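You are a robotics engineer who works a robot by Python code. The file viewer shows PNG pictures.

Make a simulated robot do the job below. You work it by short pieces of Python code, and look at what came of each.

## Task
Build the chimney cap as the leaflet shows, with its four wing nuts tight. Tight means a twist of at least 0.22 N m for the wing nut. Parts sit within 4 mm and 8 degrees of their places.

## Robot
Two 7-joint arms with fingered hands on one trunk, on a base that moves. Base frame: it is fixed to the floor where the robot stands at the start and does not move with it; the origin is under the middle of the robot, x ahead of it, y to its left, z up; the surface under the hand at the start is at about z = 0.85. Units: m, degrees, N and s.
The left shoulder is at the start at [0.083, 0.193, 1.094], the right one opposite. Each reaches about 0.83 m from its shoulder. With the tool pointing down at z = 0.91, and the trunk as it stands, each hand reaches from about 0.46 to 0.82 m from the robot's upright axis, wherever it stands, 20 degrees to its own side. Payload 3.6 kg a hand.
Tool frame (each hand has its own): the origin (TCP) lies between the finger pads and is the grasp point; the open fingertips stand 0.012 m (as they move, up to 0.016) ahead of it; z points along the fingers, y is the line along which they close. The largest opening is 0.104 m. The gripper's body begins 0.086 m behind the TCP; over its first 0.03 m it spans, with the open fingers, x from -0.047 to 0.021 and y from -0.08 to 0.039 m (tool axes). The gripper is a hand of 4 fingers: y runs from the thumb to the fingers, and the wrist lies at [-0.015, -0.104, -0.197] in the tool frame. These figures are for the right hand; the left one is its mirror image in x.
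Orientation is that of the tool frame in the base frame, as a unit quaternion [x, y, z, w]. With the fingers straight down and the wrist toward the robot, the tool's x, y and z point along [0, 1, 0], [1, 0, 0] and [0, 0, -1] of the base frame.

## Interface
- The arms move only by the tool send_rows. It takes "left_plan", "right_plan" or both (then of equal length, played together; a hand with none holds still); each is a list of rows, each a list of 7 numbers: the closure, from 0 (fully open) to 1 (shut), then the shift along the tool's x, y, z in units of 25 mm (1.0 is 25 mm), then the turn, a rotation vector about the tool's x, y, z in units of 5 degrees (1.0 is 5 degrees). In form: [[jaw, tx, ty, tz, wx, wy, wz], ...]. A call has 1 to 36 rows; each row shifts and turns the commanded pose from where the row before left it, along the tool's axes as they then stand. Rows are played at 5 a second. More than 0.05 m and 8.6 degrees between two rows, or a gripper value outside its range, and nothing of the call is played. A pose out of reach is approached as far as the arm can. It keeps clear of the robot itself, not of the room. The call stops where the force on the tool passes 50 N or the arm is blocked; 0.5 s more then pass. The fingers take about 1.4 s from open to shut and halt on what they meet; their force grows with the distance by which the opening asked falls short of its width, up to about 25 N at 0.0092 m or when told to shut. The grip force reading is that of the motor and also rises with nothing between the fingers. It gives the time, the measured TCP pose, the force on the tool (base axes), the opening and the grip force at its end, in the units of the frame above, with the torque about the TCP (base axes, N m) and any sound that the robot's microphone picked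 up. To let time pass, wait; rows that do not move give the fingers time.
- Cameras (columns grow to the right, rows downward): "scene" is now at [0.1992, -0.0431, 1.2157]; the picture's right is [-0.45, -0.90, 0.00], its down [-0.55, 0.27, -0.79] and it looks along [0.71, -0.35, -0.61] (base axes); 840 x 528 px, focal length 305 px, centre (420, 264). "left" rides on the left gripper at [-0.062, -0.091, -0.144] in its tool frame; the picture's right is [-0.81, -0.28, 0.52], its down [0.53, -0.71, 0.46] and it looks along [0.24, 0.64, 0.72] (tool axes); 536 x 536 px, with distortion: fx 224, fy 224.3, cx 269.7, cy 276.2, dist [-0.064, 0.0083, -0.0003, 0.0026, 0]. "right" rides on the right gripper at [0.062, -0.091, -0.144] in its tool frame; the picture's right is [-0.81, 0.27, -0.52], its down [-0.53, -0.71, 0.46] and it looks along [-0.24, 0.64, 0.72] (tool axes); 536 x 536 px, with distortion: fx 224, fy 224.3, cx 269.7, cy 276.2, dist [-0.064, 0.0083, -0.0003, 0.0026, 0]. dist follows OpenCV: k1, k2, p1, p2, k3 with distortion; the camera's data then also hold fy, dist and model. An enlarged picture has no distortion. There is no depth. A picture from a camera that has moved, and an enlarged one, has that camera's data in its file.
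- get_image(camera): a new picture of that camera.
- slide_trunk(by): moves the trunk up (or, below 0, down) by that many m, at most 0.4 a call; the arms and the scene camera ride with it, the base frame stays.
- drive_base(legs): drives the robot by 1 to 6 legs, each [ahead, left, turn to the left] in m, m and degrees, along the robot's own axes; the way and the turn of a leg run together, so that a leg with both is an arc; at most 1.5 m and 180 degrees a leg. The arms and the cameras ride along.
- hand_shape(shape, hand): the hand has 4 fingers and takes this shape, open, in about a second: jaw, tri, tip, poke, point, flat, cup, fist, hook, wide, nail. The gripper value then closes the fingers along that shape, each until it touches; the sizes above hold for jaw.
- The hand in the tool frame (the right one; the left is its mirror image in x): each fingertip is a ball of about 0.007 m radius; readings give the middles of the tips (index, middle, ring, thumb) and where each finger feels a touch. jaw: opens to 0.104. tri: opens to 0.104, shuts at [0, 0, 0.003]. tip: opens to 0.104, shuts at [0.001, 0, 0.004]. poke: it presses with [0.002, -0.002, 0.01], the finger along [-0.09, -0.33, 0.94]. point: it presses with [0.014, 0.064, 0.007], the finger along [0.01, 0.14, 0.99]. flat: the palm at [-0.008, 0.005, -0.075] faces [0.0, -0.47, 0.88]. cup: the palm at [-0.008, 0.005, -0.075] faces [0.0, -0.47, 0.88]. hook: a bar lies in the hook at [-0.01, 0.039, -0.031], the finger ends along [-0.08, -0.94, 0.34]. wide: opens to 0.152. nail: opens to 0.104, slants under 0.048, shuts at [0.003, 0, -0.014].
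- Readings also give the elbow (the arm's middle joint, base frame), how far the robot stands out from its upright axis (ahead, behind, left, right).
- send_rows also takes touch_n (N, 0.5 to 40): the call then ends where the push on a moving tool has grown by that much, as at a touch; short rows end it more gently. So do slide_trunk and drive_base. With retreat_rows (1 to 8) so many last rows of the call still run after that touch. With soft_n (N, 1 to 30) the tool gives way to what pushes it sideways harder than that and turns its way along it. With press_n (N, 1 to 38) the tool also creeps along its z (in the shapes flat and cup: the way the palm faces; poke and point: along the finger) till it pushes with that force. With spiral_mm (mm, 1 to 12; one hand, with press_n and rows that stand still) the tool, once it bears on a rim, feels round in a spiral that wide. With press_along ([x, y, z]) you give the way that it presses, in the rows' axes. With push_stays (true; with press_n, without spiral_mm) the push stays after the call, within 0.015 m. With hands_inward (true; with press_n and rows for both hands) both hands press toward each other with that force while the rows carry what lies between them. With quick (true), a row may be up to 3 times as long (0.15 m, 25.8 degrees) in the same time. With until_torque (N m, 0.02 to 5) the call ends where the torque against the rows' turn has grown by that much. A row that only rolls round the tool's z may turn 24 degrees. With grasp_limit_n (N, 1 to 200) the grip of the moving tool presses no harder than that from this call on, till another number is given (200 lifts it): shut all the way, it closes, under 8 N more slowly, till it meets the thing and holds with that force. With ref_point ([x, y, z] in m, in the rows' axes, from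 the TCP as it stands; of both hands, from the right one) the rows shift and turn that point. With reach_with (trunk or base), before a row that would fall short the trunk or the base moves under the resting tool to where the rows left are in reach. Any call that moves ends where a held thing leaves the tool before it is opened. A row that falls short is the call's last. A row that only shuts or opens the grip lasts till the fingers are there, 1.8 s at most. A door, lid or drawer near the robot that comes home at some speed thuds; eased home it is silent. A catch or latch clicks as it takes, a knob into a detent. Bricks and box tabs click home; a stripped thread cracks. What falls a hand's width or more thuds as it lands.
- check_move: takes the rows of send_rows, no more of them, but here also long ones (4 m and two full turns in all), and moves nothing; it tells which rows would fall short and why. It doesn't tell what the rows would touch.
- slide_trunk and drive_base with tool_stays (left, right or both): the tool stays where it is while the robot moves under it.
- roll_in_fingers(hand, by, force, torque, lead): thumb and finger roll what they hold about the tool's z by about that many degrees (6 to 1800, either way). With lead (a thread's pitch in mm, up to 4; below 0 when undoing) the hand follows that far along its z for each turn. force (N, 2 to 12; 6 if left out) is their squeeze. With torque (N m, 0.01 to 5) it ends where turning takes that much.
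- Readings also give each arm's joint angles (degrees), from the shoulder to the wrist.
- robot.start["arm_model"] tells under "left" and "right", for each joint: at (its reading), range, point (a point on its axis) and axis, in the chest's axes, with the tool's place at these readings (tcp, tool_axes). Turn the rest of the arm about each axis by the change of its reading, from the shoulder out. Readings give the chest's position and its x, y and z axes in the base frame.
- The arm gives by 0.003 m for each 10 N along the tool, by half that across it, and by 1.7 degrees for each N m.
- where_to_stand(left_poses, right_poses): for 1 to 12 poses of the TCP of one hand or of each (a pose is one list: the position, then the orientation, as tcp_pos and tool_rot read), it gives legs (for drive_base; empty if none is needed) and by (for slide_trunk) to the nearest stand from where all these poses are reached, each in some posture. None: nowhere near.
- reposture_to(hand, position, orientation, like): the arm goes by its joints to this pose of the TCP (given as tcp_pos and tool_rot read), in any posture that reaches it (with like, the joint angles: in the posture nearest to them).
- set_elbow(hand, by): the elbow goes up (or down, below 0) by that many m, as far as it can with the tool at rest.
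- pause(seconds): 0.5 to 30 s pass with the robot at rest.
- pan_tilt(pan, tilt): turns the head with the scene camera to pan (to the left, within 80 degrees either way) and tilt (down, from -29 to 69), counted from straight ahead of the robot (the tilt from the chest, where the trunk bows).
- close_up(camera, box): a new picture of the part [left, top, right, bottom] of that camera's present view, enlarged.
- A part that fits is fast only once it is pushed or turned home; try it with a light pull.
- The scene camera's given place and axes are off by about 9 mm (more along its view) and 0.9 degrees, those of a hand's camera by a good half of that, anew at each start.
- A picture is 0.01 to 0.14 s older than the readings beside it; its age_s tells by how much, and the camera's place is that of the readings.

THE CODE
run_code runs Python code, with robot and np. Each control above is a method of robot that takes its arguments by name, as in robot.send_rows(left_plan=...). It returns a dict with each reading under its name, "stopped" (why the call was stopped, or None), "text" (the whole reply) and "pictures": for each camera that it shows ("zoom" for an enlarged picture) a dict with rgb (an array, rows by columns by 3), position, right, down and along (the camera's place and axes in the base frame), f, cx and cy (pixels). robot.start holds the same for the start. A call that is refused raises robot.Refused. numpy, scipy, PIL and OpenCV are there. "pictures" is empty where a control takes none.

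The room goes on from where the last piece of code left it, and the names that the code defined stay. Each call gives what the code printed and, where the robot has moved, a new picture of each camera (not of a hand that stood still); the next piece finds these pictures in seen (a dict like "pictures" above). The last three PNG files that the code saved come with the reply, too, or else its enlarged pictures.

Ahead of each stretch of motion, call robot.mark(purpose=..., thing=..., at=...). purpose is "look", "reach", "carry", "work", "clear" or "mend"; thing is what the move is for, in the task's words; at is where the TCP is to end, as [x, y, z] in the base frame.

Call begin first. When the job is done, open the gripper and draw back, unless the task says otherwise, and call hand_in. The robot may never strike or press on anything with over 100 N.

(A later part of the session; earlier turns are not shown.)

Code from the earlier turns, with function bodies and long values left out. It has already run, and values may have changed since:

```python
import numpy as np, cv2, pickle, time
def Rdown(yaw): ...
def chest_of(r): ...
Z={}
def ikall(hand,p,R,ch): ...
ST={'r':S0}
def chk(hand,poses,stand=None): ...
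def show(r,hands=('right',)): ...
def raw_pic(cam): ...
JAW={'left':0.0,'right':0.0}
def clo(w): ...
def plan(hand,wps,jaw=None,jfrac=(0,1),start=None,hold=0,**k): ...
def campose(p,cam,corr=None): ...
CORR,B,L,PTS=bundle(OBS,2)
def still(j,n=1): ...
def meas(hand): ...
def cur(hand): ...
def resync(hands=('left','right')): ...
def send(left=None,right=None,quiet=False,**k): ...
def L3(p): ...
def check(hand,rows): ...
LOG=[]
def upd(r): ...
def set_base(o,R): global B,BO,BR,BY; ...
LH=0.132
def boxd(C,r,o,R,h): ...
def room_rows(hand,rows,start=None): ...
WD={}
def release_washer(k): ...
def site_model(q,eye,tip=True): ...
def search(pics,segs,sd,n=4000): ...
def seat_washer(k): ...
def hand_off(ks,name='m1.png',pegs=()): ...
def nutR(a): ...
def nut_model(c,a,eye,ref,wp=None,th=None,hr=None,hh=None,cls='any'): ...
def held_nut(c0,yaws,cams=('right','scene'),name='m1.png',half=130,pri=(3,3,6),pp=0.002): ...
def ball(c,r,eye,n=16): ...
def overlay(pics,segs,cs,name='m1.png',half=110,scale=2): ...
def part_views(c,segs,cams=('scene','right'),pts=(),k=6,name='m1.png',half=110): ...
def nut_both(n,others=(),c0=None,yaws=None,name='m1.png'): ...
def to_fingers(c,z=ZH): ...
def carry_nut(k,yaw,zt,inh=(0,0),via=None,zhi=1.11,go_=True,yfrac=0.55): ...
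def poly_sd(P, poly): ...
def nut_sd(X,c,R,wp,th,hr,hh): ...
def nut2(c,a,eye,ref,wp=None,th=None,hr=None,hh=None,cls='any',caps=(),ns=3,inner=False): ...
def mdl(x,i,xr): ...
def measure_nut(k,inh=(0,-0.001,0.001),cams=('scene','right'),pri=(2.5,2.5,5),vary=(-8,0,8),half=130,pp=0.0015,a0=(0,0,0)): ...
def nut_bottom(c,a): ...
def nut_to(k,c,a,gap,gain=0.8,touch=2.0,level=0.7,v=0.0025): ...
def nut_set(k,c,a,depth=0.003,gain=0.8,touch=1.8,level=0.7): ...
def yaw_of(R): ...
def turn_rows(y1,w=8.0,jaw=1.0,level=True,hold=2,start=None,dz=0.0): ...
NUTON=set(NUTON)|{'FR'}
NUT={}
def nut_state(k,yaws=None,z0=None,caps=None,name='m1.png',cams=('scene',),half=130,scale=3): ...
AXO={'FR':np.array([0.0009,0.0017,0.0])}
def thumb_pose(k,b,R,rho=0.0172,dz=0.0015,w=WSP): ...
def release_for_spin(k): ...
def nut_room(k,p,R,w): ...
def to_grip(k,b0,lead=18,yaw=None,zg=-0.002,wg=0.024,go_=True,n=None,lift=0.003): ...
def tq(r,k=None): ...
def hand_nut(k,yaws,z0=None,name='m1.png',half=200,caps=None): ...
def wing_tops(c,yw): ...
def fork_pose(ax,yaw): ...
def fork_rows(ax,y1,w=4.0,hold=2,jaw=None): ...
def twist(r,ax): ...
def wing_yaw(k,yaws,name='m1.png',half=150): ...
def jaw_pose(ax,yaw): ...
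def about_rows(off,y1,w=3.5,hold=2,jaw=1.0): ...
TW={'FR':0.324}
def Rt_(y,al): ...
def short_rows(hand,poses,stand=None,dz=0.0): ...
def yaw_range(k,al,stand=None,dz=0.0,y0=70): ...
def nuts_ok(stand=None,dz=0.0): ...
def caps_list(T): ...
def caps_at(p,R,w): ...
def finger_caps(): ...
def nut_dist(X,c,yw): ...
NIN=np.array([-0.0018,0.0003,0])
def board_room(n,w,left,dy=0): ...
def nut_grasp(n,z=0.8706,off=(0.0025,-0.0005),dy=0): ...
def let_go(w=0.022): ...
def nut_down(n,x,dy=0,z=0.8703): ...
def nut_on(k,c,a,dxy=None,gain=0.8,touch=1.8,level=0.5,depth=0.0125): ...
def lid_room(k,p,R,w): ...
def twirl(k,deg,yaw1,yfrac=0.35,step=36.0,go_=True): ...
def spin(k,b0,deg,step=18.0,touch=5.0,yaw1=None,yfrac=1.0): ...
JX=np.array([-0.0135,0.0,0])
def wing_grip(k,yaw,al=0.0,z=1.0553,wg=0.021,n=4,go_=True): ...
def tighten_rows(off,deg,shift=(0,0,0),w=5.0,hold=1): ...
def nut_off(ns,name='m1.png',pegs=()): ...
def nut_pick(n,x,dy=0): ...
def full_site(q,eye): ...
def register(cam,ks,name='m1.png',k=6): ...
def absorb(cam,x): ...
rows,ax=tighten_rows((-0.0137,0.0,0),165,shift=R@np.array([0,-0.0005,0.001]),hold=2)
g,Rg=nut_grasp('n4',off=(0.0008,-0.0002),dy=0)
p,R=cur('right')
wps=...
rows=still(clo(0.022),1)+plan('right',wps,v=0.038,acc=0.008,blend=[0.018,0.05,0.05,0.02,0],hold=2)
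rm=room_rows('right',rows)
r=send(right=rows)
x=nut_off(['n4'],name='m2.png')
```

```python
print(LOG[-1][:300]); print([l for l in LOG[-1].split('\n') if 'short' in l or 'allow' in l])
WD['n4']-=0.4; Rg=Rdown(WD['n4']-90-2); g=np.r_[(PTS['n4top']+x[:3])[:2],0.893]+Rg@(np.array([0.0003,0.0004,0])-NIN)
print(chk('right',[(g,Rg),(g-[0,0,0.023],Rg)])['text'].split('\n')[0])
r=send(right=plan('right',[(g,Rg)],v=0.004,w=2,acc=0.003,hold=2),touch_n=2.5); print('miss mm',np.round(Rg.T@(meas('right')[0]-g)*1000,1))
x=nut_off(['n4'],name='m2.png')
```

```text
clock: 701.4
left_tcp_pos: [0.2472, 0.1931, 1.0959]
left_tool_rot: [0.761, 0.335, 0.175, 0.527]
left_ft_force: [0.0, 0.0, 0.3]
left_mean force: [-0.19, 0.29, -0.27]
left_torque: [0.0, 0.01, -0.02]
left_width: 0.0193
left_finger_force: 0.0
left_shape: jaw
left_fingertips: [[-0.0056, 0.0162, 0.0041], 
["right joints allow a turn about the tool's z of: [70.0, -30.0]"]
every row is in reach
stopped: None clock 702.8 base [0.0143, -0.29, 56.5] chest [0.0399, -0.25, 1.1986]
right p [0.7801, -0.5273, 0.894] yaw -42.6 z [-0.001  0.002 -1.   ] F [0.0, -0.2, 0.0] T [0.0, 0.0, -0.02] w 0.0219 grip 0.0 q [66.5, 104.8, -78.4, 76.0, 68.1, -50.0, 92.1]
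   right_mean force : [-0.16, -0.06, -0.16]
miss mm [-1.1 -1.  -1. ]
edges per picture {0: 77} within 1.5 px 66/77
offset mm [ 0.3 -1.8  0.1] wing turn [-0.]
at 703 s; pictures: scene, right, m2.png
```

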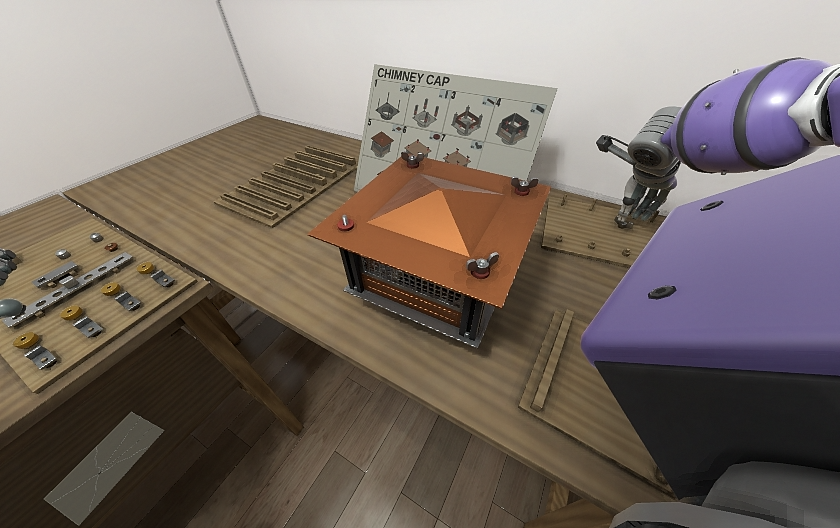

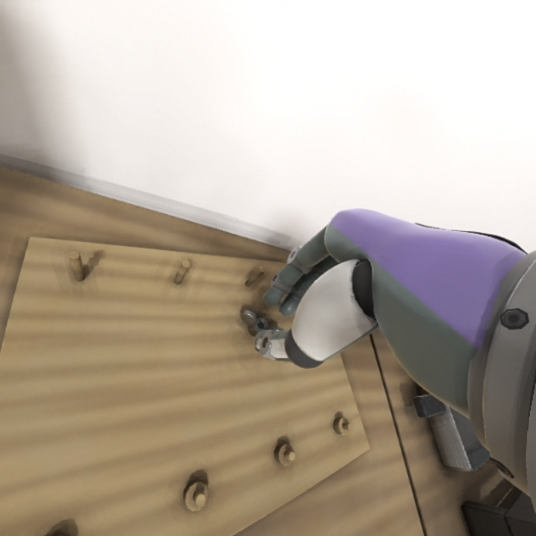

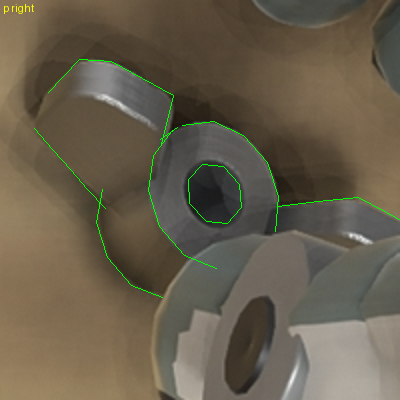

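```python
p,R=cur('right'); pm,_=meas('right'); e=R.T@(PTS['n4top']+x[:3]-pm); print(np.round(e*1000,1))
d=R@np.r_[0.85*(e[:2]+[0.0003,0.0004]-NIN[:2]),0]; g=p+d-[0,0,e[2]+0.0025]; print(g)
robot.mark(purpose='reach',thing='wing nut',at=L3(g)); m=(g+[0,0,0.004],R)
rows=plan('right',[(g+[0,0,0.019],R),m],v=0.005,w=2,acc=0.003,blend=0.003,vend=0.002)+plan('right',[(g,R)],start=m,v=0.0015,acc=0.01,hold=2)
r=send(right=rows,touch_n=2.5); print(r['right_fingertips'])
p,R=meas('right'); c,a=held_nut(p+R@NIN+[0,0,0.001],[WD['n4']],pri=(0.1,0.1,4),half=130)
```

```text
[-1.9  3.5 21.5]
[ 0.7836 -0.5292  0.8693]
stopped: None clock 705.2 base [0.0143, -0.29, 56.5] chest [0.0397, -0.2499, 1.1987]
right p [0.7845, -0.5292, 0.8708] yaw -42.6 z [ 0.001  0.003 -1.   ] F [0.4, -0.7, 2.8] T [-0.01, -0.04, 0.0] w 0.0217 grip 0.1 q [65.4, 102.0, -80.4, 72.8, 67.9, -47.1, 93.2]
   right_mean force : [0.46, -0.22, 2.59]
   right_touch : [[0.0103, 0.0188, 0.0122], None, None, [0.0037, -0.022, 0.0125]]
[[0.0067, 0.0182, 0.0038], [-0.0108, 0.0179, 0.0041], [-0.0274, 0.0197, 0.0], [0.0, -0.0189, 0.0034]]
edges per picture {0: 89} within 1.5 px 76/89
in hand [-3.5 -1.9 -1.7] angles [-0.  -0.  49.7]
at 705 s; pictures: scene, right, m1.png
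```

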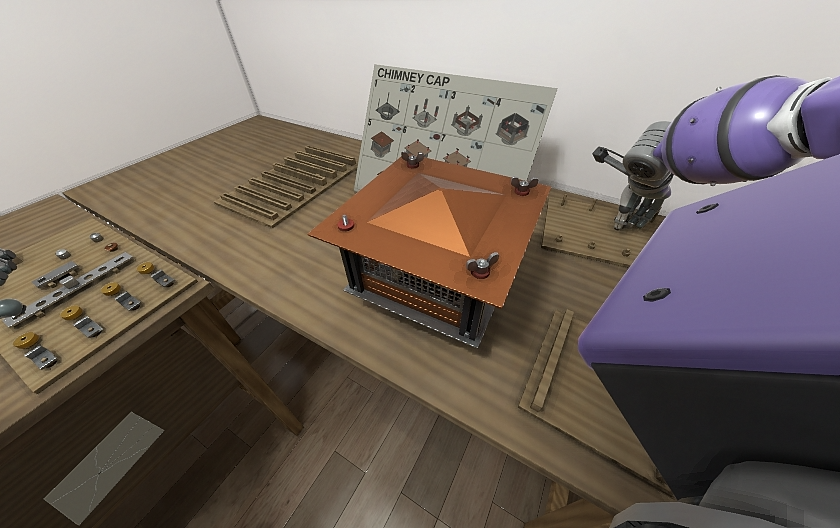

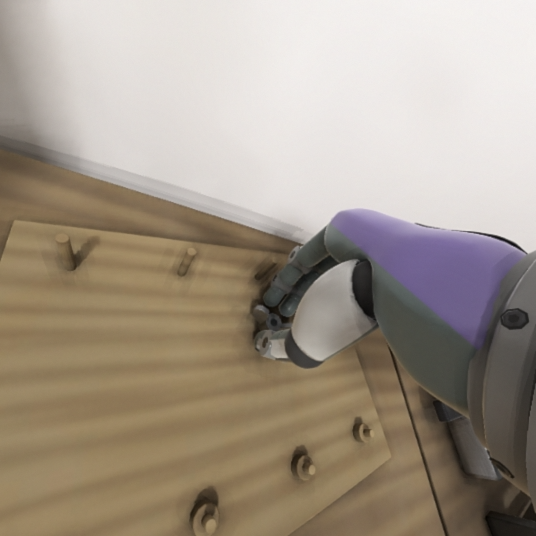

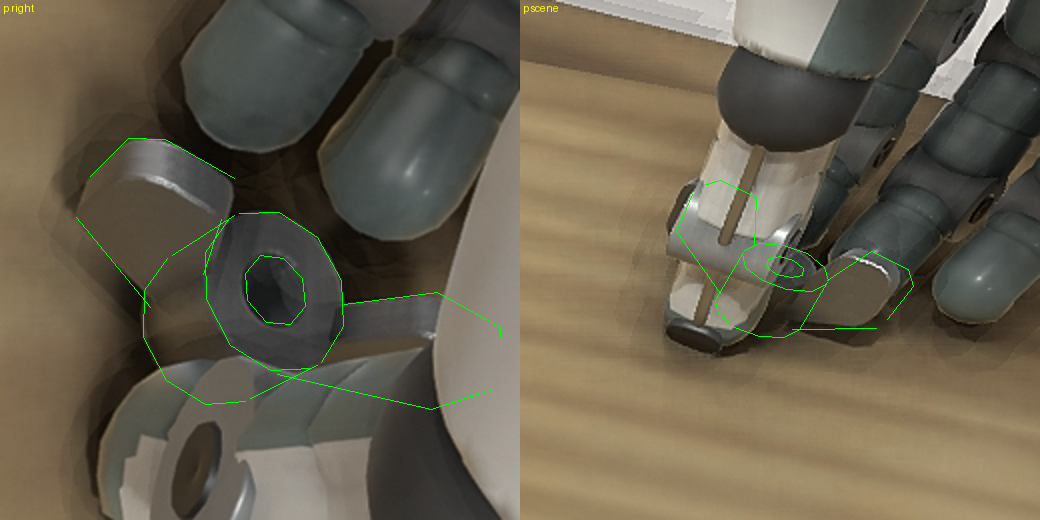

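```python
r=send(right=[[clo(0.022),-0.001/0.025,-0.0006/0.025,-0.0004/0.025,0,0,0]]+still(1.0,3),grasp_limit_n=7.5); print(r['right_fingertips'])
p,R=meas('right'); part_views(p,[],cams=('scene','right'),half=130)
print('NL',{al:yaw_range('NL',al,y0=110) for al in (0,11)})
for cam in ('scene','left'):
    e=campose(raw_pic(cam),cam)[0]; print(cam,np.round(e,3),np.degrees(np.arctan2(*(e-PTS['tNL'])[1::-1]))%360)
```

```text
stopped: None clock 706.5 base [0.0143, -0.29, 56.5] chest [0.0396, -0.2499, 1.1986]
right p [0.7821, -0.5303, 0.8706] yaw -42.6 z [ 0.002  0.001 -1.   ] F [0.6, -1.0, 2.8] T [-0.03, -0.04, -0.01] w 0.0061 grip 6.7 q [65.4, 102.2, -80.5, 73.2, 67.8, -47.1, 93.5]
   right_mean force : [0.48, -0.6, 3.34]
   right_touch : [[0.0067, 0.0084, 0.0088], [-0.0094, 0.0039, 0.0041], None, [-0.0011, -0.007, 0.0033]]
[[0.0056, 0.0103, 0.0045], [-0.011, 0.0092, 0.0037], [-0.0268, 0.0039, 0.001], [-0.0002, -0.0129, 0.0024]]
NL {0: [-70, 245], 11: [-70, 245]}
scene [ 0.158 -0.197  1.296] 208.8935385762587
left [0.087 0.268 1.078] 141.10057959683766
at 706 s; pictures: scene, right, m1.png
```

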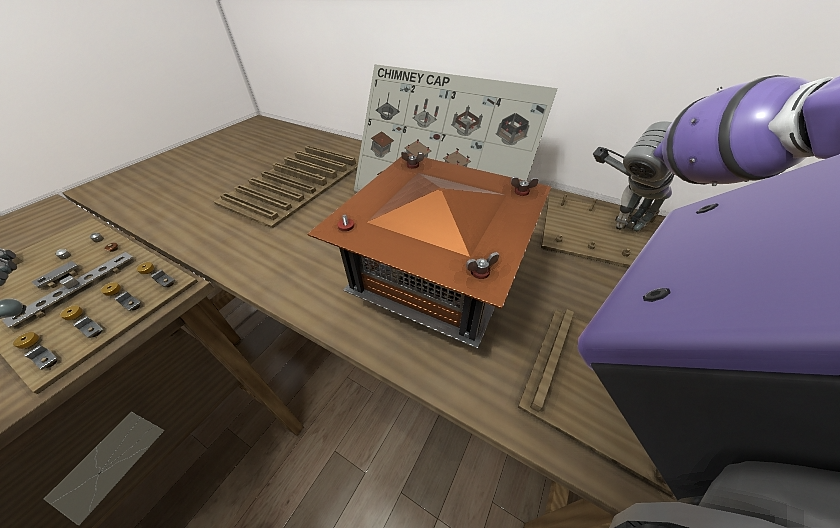

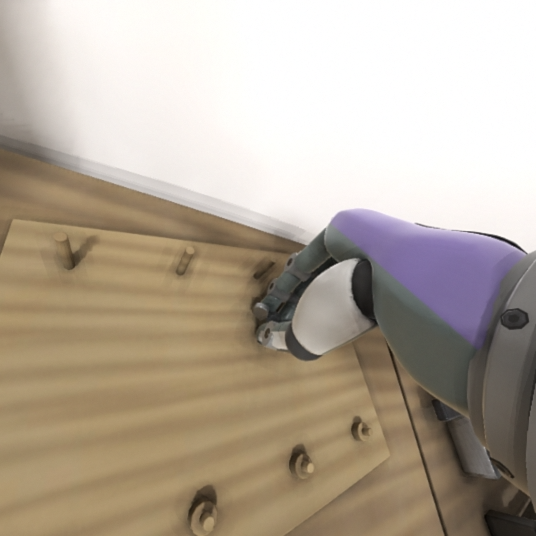

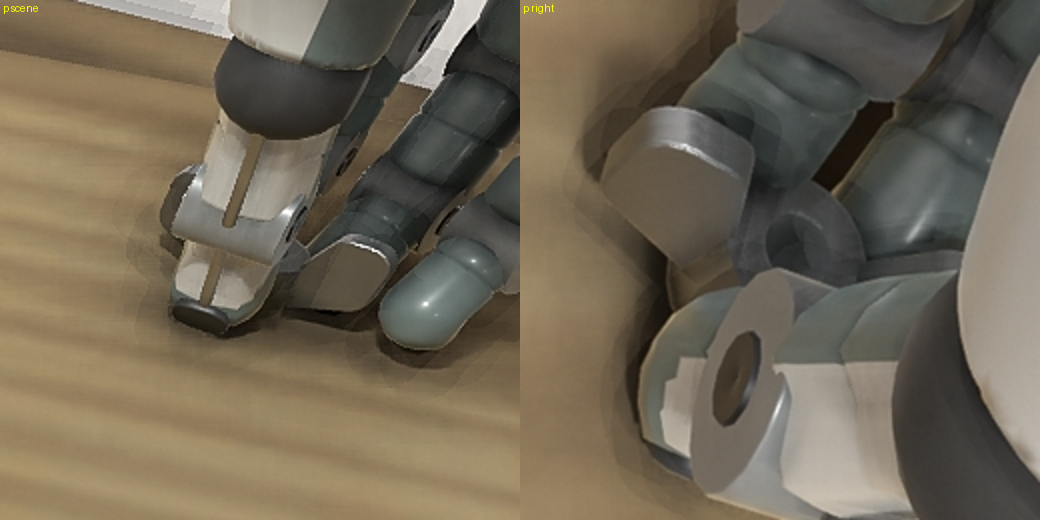

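```python
t,Rt=carry_nut('NL',125,1.078,inh=(-0.0025,-0.0005),zhi=1.125,yfrac=0.5)
c,a=measure_nut('NL',inh=(-0.0025,-0.0005,-0.001),half=160); print('bottom - tip',np.round((nut_bottom(c,a)-PTS['tNL'])*1000,1))
```

```text
35 room 24 54 93 151
stopped: None clock 713.6 base [0.0143, -0.29, 56.5] chest [0.0399, -0.2497, 1.1945]
right p [0.4554, -0.0311, 1.0804] yaw 124.8 z [ 0.002  0.001 -1.   ] F [0.2, 0.1, 0.1] T [0.01, -0.03, 0.01] w 0.0044 grip 5.1 q [90.1, 62.2, -38.2, 107.5, 103.3, -87.0, -25.6]
   right_mean force : [-0.03, -0.06, 0.08]
   right_touch : [[0.004, 0.0048, 0.0043], [-0.0092, 0.0044, 0.0035], None, [-0.001, -0.0067, 0.0022]]
[[0.0054, 0.0094, 0.0045], [-0.011, 0.0092, 0.0037], [-0.0275, 0.0027, 0.0011], [0.0012, -0.0115, 0.0034]] [0.5197, -0.3611, 1.1378]
edges per picture {0: 126, 1: 87} within 1.5 px 190/213
top - rod tip mm [-1.3  1.  22. ] sd [0.1  0.12 0.13] angles [ -0.   -1.6 215. ] views off [ 0.   0.   0.1  0.6  1.9 -1.3] in hand [-3.   1.3  2.4]
bottom - tip [-1.  1. 11.]
at 714 s; pictures: scene, right, m1.png
```

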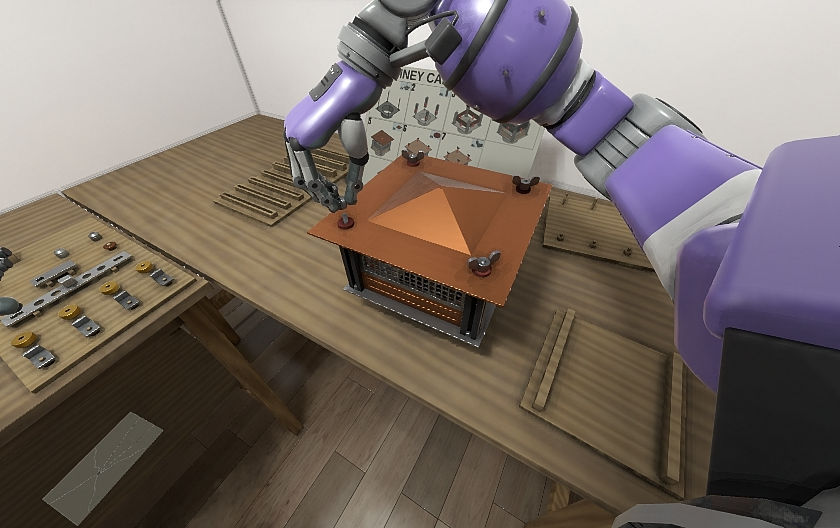

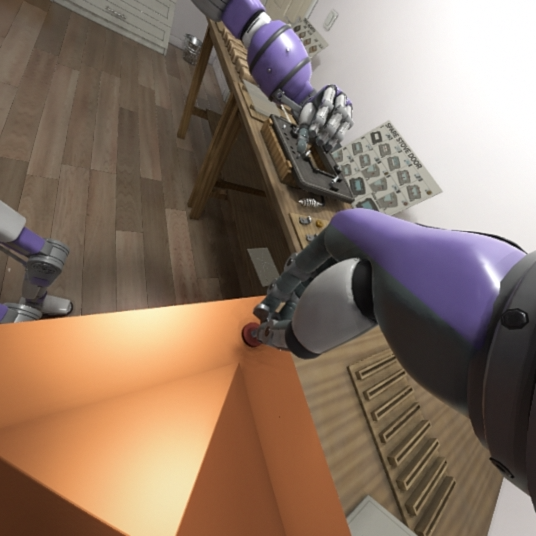

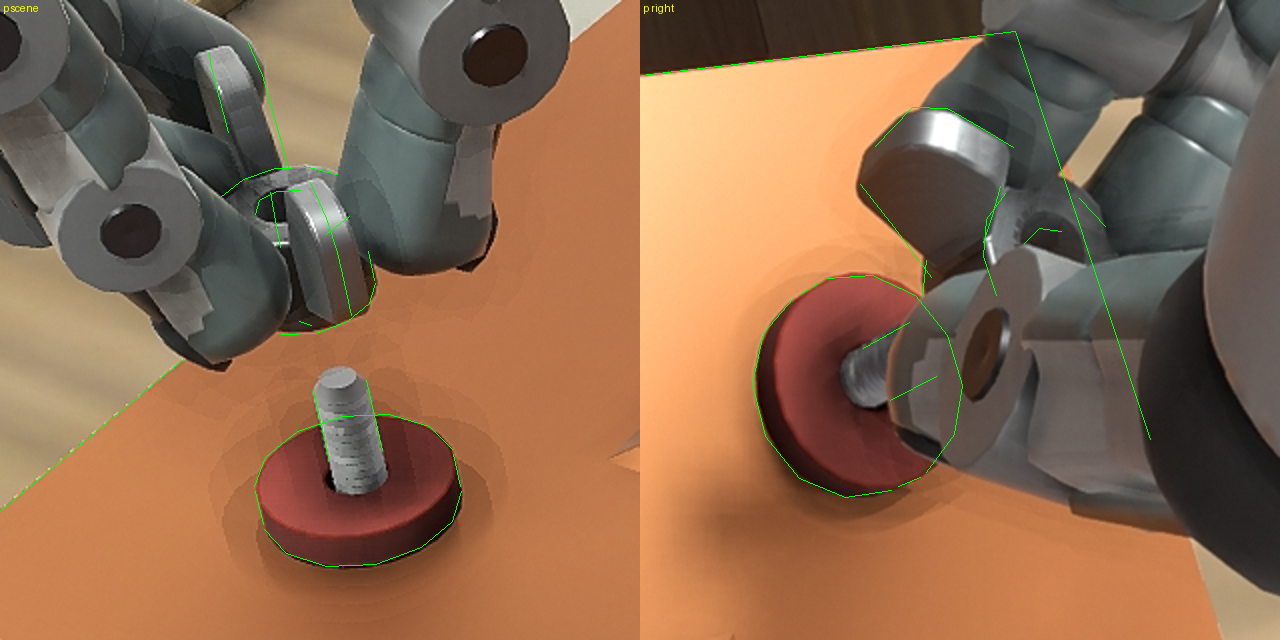

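```python
c,a=measure_nut('NL',inh=(-0.0025,0.0,0.001),half=160,vary=(5,8,11),a0=(0,0,0)); print('bottom - tip',np.round((nut_bottom(c,a)-PTS['tNL'])*1000,1))
CH=chest_of(ST['r']); q_now=np.array(ST['r']['right_joint angles'])
def arm_clear(el,p,R):
    W=p+R@np.array([-0.015,-0.104,-0.197]); Sh=CH[0]+CH[1]@Z['right'][2][1]
    X=np.r_[el+np.linspace(0,1,12)[:,None]*(W-el),el+np.linspace(0,1,8)[:,None]*(Sh-el)]; r_=np.full(len(X),0.062)
    d=[boxd(X,r_,np.r_[BO[:2],1.0],BR,[LH,LH,0.04]).min(),(np.linalg.norm(X-np.r_[BO[:2],1.06],axis=1)-r_-0.03).min()]+[(np.linalg.norm(X-PTS['t'+k],axis=1)-r_-0.02).min() for k in ('NR','FR','FL')]
    return min(d)
print('now',round(arm_clear(np.array(ST['r']['right_elbow']),*meas('right')),3))
for yw in (175,150,125,100,75,50,25,5):
    R_=Rdown(yw); p_=PTS['tNL']-R_@JX; Q,m,el=ikall('right',p_,R_,CH); ok=np.where((m>0)&(Q[:,5]<0)&(Q[:,1]<90))[0]
    cl=np.array([arm_clear(el[i],p_,R_) for i in ok]); i=ok[np.argmin(np.abs(Q[ok]-q_now)[:,:3].sum(1))]; j=ok[np.argmin(cl)]
    print(yw,'worst %.3f'%cl.min(),np.round(el[j],2),np.round(Q[j]),'| same shoulder %.3f'%arm_clear(el[i],p_,R_),np.round(el[i],2),np.round(Q[i]))
```

```text
edges per picture {0: 135, 1: 97} within 1.5 px 207/232
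top - rod tip mm [-2.4  0.4 23. ] sd [0.08 0.09 0.09] angles [ -1.1   0.2 220.8] views off [ 0.  -0.   0.   0.8  1.7 -0.7] in hand [-1.8  1.1  0.8]
bottom - tip [-2.4  0.2 12. ]
now 0.053
175 worst 0.014 [ 0.51 -0.29  1.12] [  93.   48.  -39.   89.  112. -114.  -71.] | same shoulder 0.014 [ 0.51 -0.29  1.12] [  93.   48.  -39.   89.  112. -114.  -71.]
150 worst -0.033 [ 0.5  -0.29  1.06] [  78.   44.  -17.   99.   99. -113.  -46.] | same shoulder 0.031 [ 0.52 -0.34  1.12] [ 89.  57. -39.  99. 111. -98. -50.]
125 worst -0.050 [ 0.48 -0.29  1.03] [  70.   40.   -5.  111.   85. -112.  -24.] | same shoulder 0.057 [ 0.52 -0.38  1.14] [ 89.  66. -42. 111. 104. -81. -27.]
100 worst -0.053 [ 0.47 -0.29  1.01] [  67.   37.   -2.  121.   70. -112.   -2.] | same shoulder 0.071 [ 0.51 -0.4   1.14] [ 86.  69. -40. 121.  89. -77.   4.]
75 worst -0.053 [ 0.47 -0.29  1.02] [  68.   38.   -7.  129.   56. -114.   22.] | same shoulder 0.056 [ 0.52 -0.38  1.12] [ 84.  64. -36. 129.  71. -87.  35.]
50 worst -0.014 [ 0.5  -0.31  1.08] [  80.   49.  -29.  131.   52. -112.   56.] | same shoulder 0.035 [ 0.52 -0.34  1.12] [  90.   58.  -43.  131.   58. -103.   63.]
25 worst 0.045 [ 0.52 -0.3   1.16] [ 105.   53.  -62.  128.   57. -115.   91.] | same shoulder 0.045 [ 0.52 -0.3   1.16] [ 105.   53.  -62.  128.   57. -115.   91.]
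5 worst 0.101 [ 0.51 -0.28  1.23] [ 129.   50.  -91.  123.   69. -113.  117.] | same shoulder 0.101 [ 0.51 -0.28  1.23] [ 129.   50.  -91.  123.   69. -113.  117.]
at 714 s; pictures: m1.png
```

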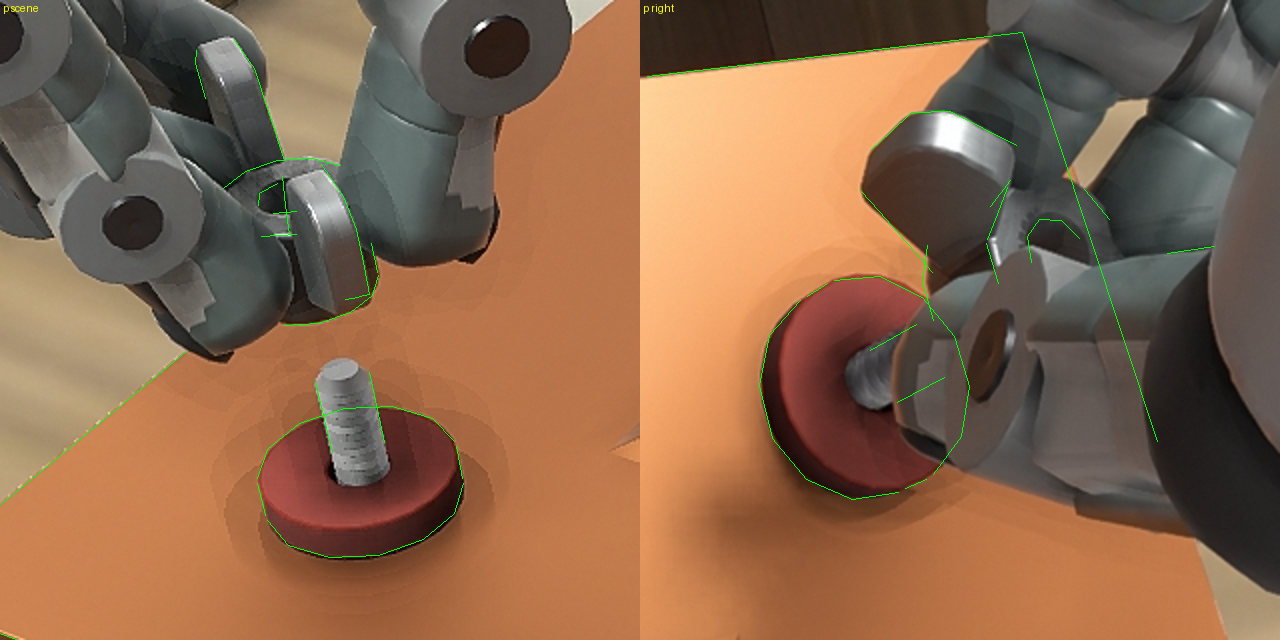

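```python
robot.mark(purpose='carry',thing='wing nut',at=L3(PTS['tNL']+[0,0,0.002]))
r=upd(robot.set_elbow(hand='right',by=0.12)); resync(('right',)); show(r); print(r['right_elbow'],r.get('right_touch'))
c,a=measure_nut('NL',inh=(-0.002,0.001,0.0),half=160,vary=(4,6,8)); print('bottom - tip',np.round((nut_bottom(c,a)-PTS['tNL'])*1000,1))
```

```text
stopped: None clock 715.8 base [0.0143, -0.2901, 56.5] chest [0.0394, -0.2498, 1.196]
right p [0.4559, -0.0313, 1.08] yaw 125.2 z [ 0.003 -0.001 -1.   ] F [0.2, -0.5, 0.2] T [0.0, 0.04, -0.02] w 0.0056 grip 4.9 q [148.7, 68.9, -112.8, 107.2, 123.9, -63.2, -37.0]
[0.5126, -0.3948, 1.2525] [[0.0043, 0.0049, 0.0038], [-0.0106, 0.0053, 0.0038], None, [-0.0022, -0.0065, 0.0029]]
edges per picture {0: 137, 1: 105} within 1.5 px 222/242
top - rod tip mm [-1.9  0.9 23.2] sd [0.08 0.09 0.1 ] angles [ -3.6  -0.1 223. ] views off [ 0.   0.1  0.1  1.1  0.5 -0.5] in hand [-1.8  0.5 -0.1]
bottom - tip [-1.8  0.2 12.2]
at 716 s; pictures: scene, m1.png
```

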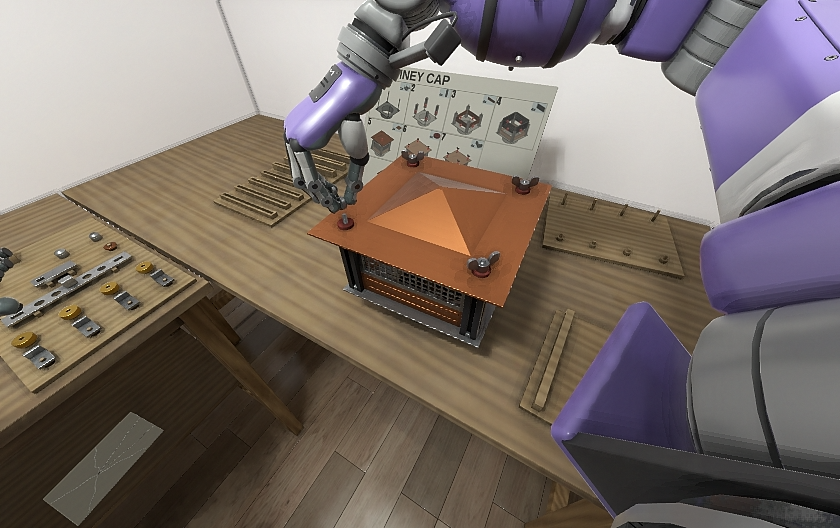

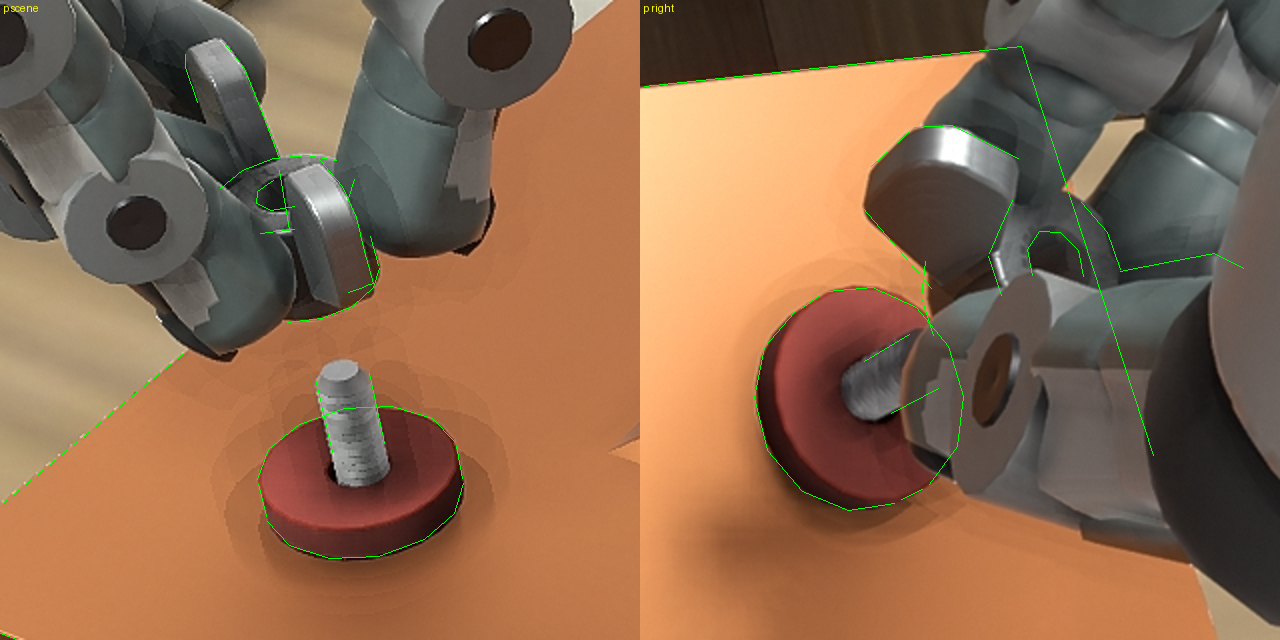

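```python
r=nut_to('NL',c,a,0.0028,gain=0.75,level=0.6,v=0.003); print(r['right_elbow'])
c,a=measure_nut('NL',inh=(-0.002,0.0005,0.0),half=160,vary=(5,8),a0=(-1,0,0)); print('bottom - tip',np.round((nut_bottom(c,a)-PTS['tNL'])*1000,1))
```

```text
stopped: None clock 717.1 base [0.0143, -0.2901, 56.5] chest [0.0391, -0.2499, 1.1961]
right p [0.4552, -0.0303, 1.0687] yaw 124.9 z [-0.004  0.032 -0.999] F [0.1, -1.2, -0.4] T [-0.01, -0.01, -0.01] w 0.0052 grip 5.1 q [147.1, 70.8, -112.7, 108.6, 123.1, -60.6, -38.0]
   right_mean force : [-0.19, 0.21, -0.16]
   right_touch : [[0.0036, 0.0046, 0.0044], [-0.0098, 0.0037, 0.0039], None, [-0.0017, -0.0069, 0.002]]
[0.511, -0.4069, 1.2402]
edges per picture {0: 137, 1: 101} within 1.5 px 217/238
top - rod tip mm [-1.   0.  12.4] sd [0.09 0.09 0.11] angles [ -0.4  -0.9 221.1] views off [-0.   0.   0.   0.5  2.3 -1.4] in hand [-2.6 -0.1  0.4]
bottom - tip [-0.8 -0.1  1.4]
at 717 s; pictures: scene, right, m1.png
```

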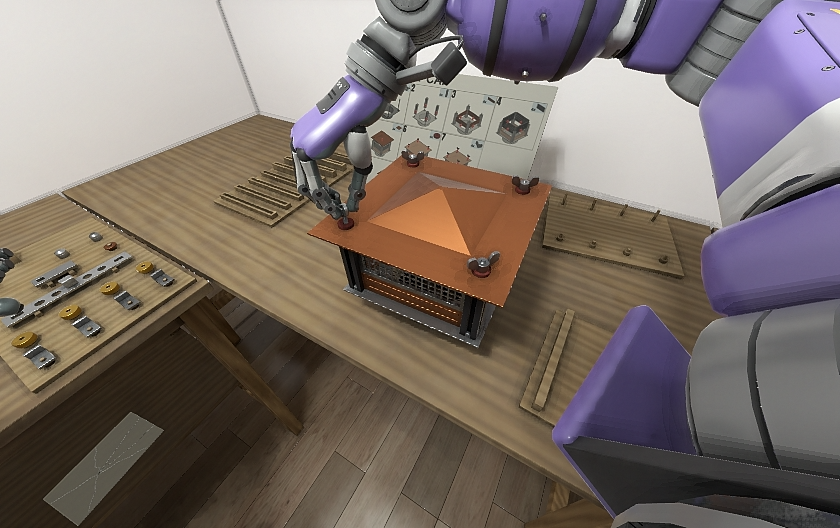

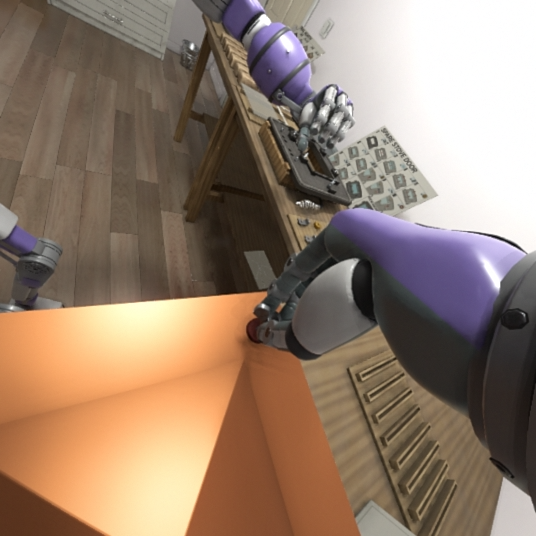

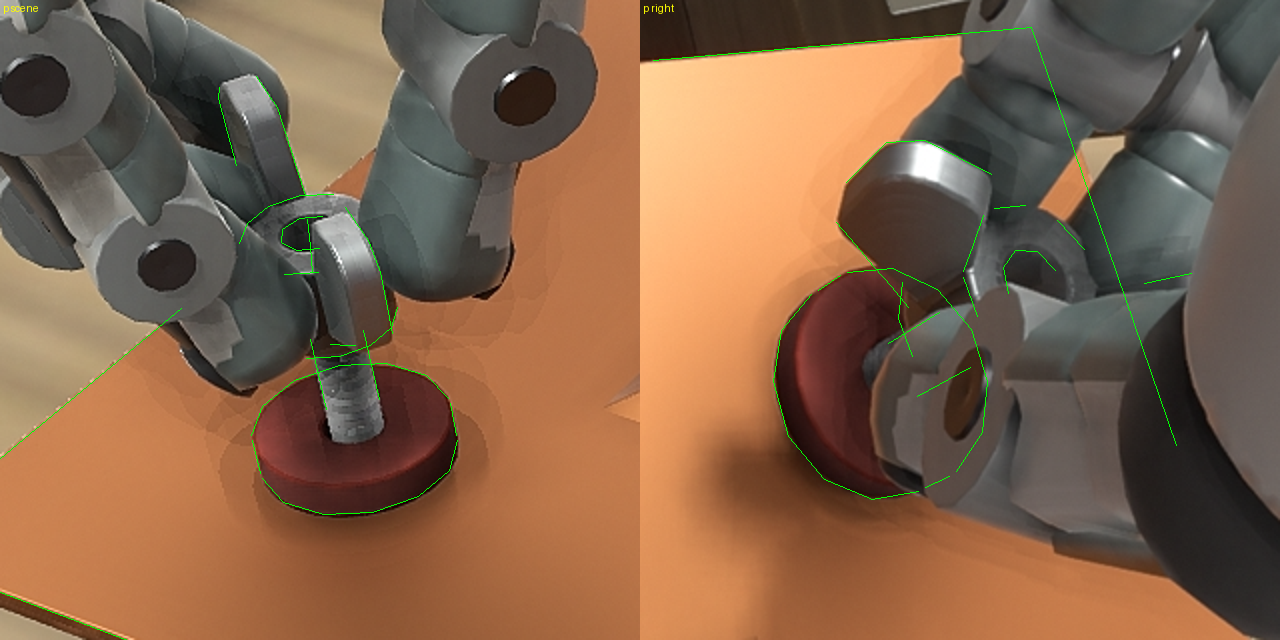

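```python
r=nut_on('NL',c,a,dxy=np.array([0.0006,0.0]),touch=2.2,level=0.0); print(r['right_elbow'])
c,a=measure_nut('NL',inh=(-0.0025,0.0,0.0),half=160,vary=(0,),a0=(0,0,6)); print('bottom - tip',np.round((nut_bottom(c,a)-PTS['tNL'])*1000,1))
```

```text
stopped: stopped in row 11 (right hand): the force on the tool changed by as much as was asked; the commanded pose now lies on the row's line, as far along as the tool got clock 719.9 base [0.0143, -0.29, 56.5] chest [0.0391, -0.2497, 1.1961]
right p [0.4574, -0.032, 1.0578] yaw 124.9 z [-0.004  0.032 -0.999] F [0.3, 0.8, 0.9] T [0.03, 0.0, 0.01] w 0.003 grip 5.8 q [145.6, 71.3, -112.8, 109.1, 122.3, -59.3, -38.6]
   right_touch : [[0.0042, 0.0058, 0.0051], [-0.0064, 0.0049, 0.0067], None, [-0.0015, -0.0066, 0.0034]]
   stopped in row 11 (right hand) : the force on the tool changed by as much as was asked; the commanded pose now lies on the row's line, as far along as the tool got
went down mm 12.3 of the gap 1.4
[0.5151, -0.4056, 1.2388]
edges per picture {0: 107, 1: 48} within 1.5 px 141/155
top - rod tip mm [ 1.3  0.8 -0.5] sd [0.18 0.14 0.16] angles [ -0.3   0.1 219.3] views off [-0.   0.1  0.1  0.  -2.1 -1.6] in hand [-1.2 -1.4  2.5]
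bottom - tip [  1.3   0.8 -11.5]
at 720 s; pictures: scene, right, m1.png
```

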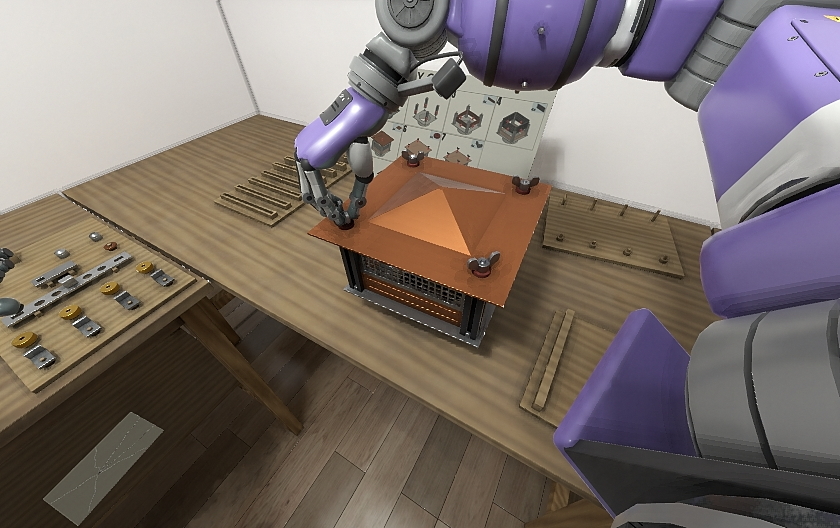

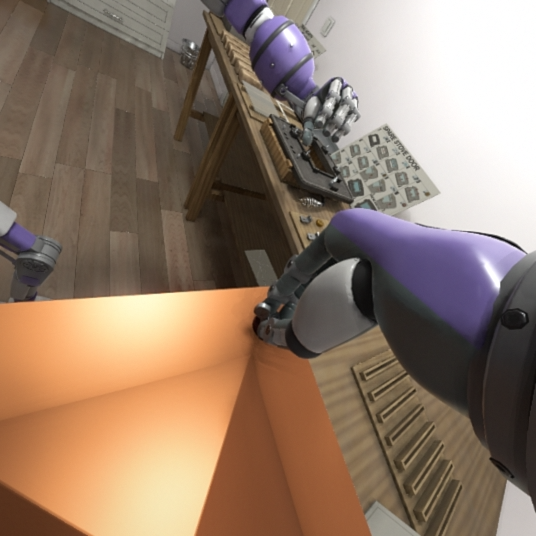

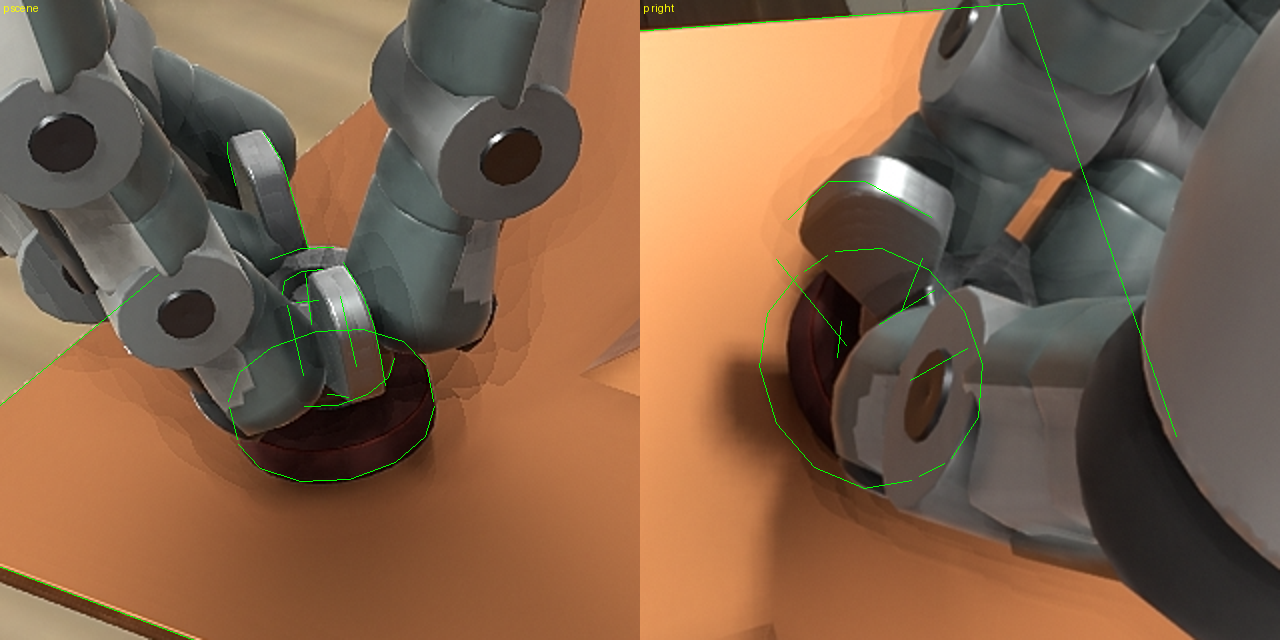

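```python
rows,ax=about_rows(np.array([-0.002,0.0,0]),84,w=6.0); rows=still(1.0,1)+rows; assert check('right',rows)
robot.mark(purpose='work',thing='wing nut',at=L3(cur('right')[0]))
r=send(right=rows,press_n=2,soft_n=2.5,until_torque=0.12); print(r['right_fingertips'],r['right_elbow']); NUTON.add('NL')
nut_state('NL',yaws=np.arange(170,205,5),z0=0.001,half=130,scale=3);
```

```text
stopped: None clock 722.6 base [0.0143, -0.29, 56.5] chest [0.0389, -0.2498, 1.1961]
right p [0.4556, -0.0297, 1.0575] yaw 84.2 z [ 0.     0.006 -1.   ] F [-1.2, 1.0, 1.2] T [0.0, 0.0, 0.03] w 0.0042 grip 5.2 q [150.8, 74.2, -115.1, 125.1, 86.9, -57.1, 25.3]
   right_mean force : [-1.57, 0.4, 0.95]
   right_touch : [[0.0029, 0.0038, 0.0042], [-0.0117, 0.0035, 0.0036], [-0.0225, 0.0026, -0.0009], [-0.0009, -0.0061, 0.0025]]
[[0.0062, 0.0081, 0.0042], [-0.0121, 0.0082, 0.0039], [-0.0286, 0.0025, -0.0002], [0.0003, -0.0115, 0.0027]] [0.5062, -0.4216, 1.2415]
edges per picture {0: 130} within 1.5 px 123/130
NL hub top over rod tip mm 0.56 gap to washer mm 3.08 wing yaw 6.0 view off [-0.1 -0.   0.1]
at 723 s; pictures: scene, right, m1.png
```

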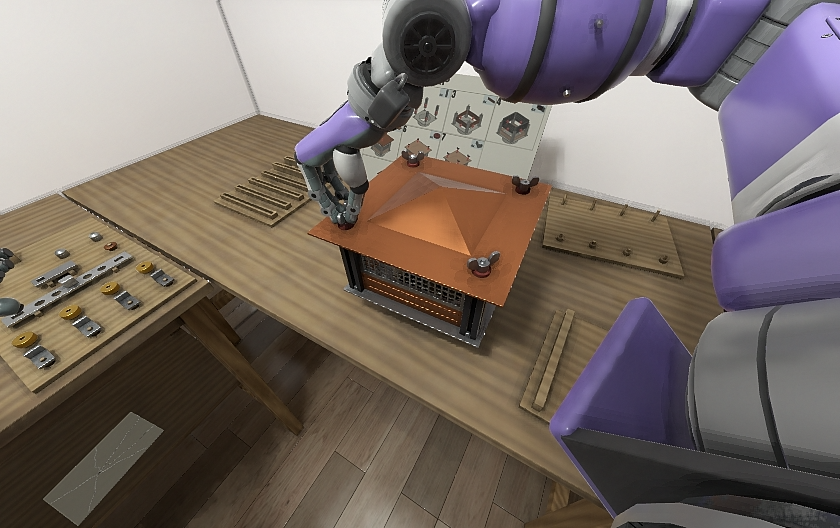

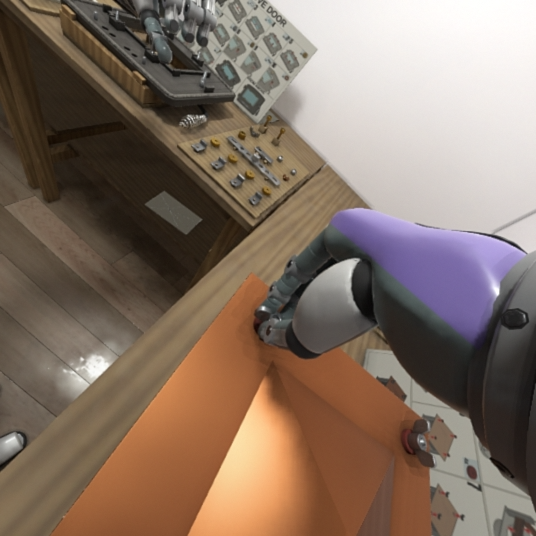

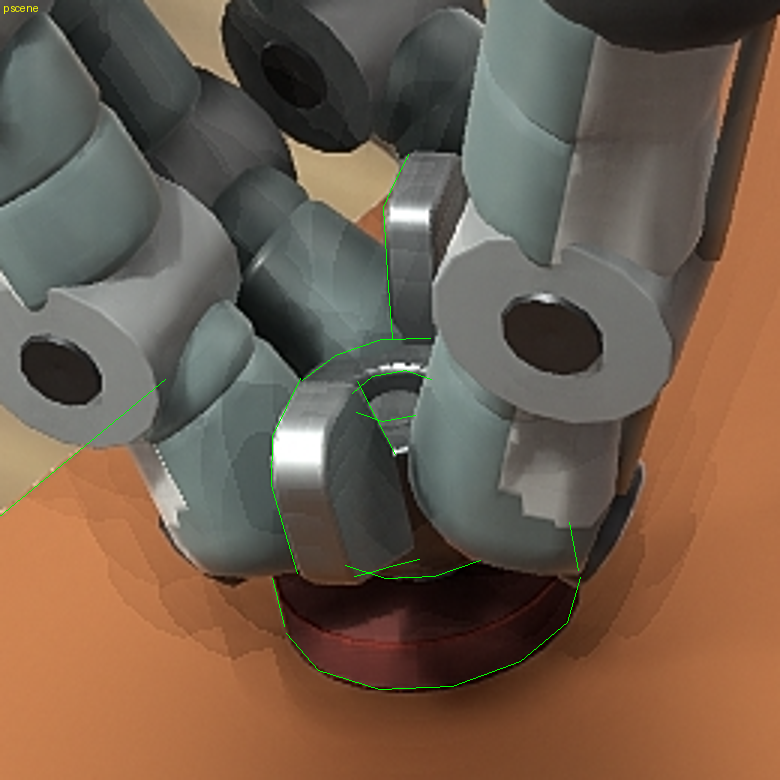

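```python
AXO['NL']=np.array([0.0006,0.0013,0])
b=twirl('NL',1116,160,yfrac=0.8); print(ST['r']['right_elbow'],b%360)
nut_state('NL',z0=-0.002,yaws=(b-22)%180+np.arange(-16,17,4),half=130,scale=2,cams=('scene',));
```

```text
36 rows; lid 6.9 leaflet 328 turn per row 2.8 True
stopped: None clock 731.1 base [0.0143, -0.2901, 56.5] chest [0.04, -0.2506, 1.2009]
right p [0.4167, -0.0319, 1.0596] yaw 160.1 z [ 0.002 -0.006 -1.   ] F [0.4, -0.8, -0.2] T [-0.01, -0.01, -0.02] w 0.0392 grip 0.0 q [131.7, 60.4, -99.1, 100.2, 132.0, -77.8, -66.9]
   right_touch : [None, None, None, [-0.0027, -0.0251, 0.0029]]
[0.5162, -0.3403, 1.2384] 206.15500218175953
edges per picture {0: 90} within 1.5 px 84/90
NL hub top over rod tip mm -2.30 gap to washer mm 0.22 wing yaw 15.8 view off [ 0.1  0.2 -0. ]
at 731 s; pictures: scene, right, m1.png
```

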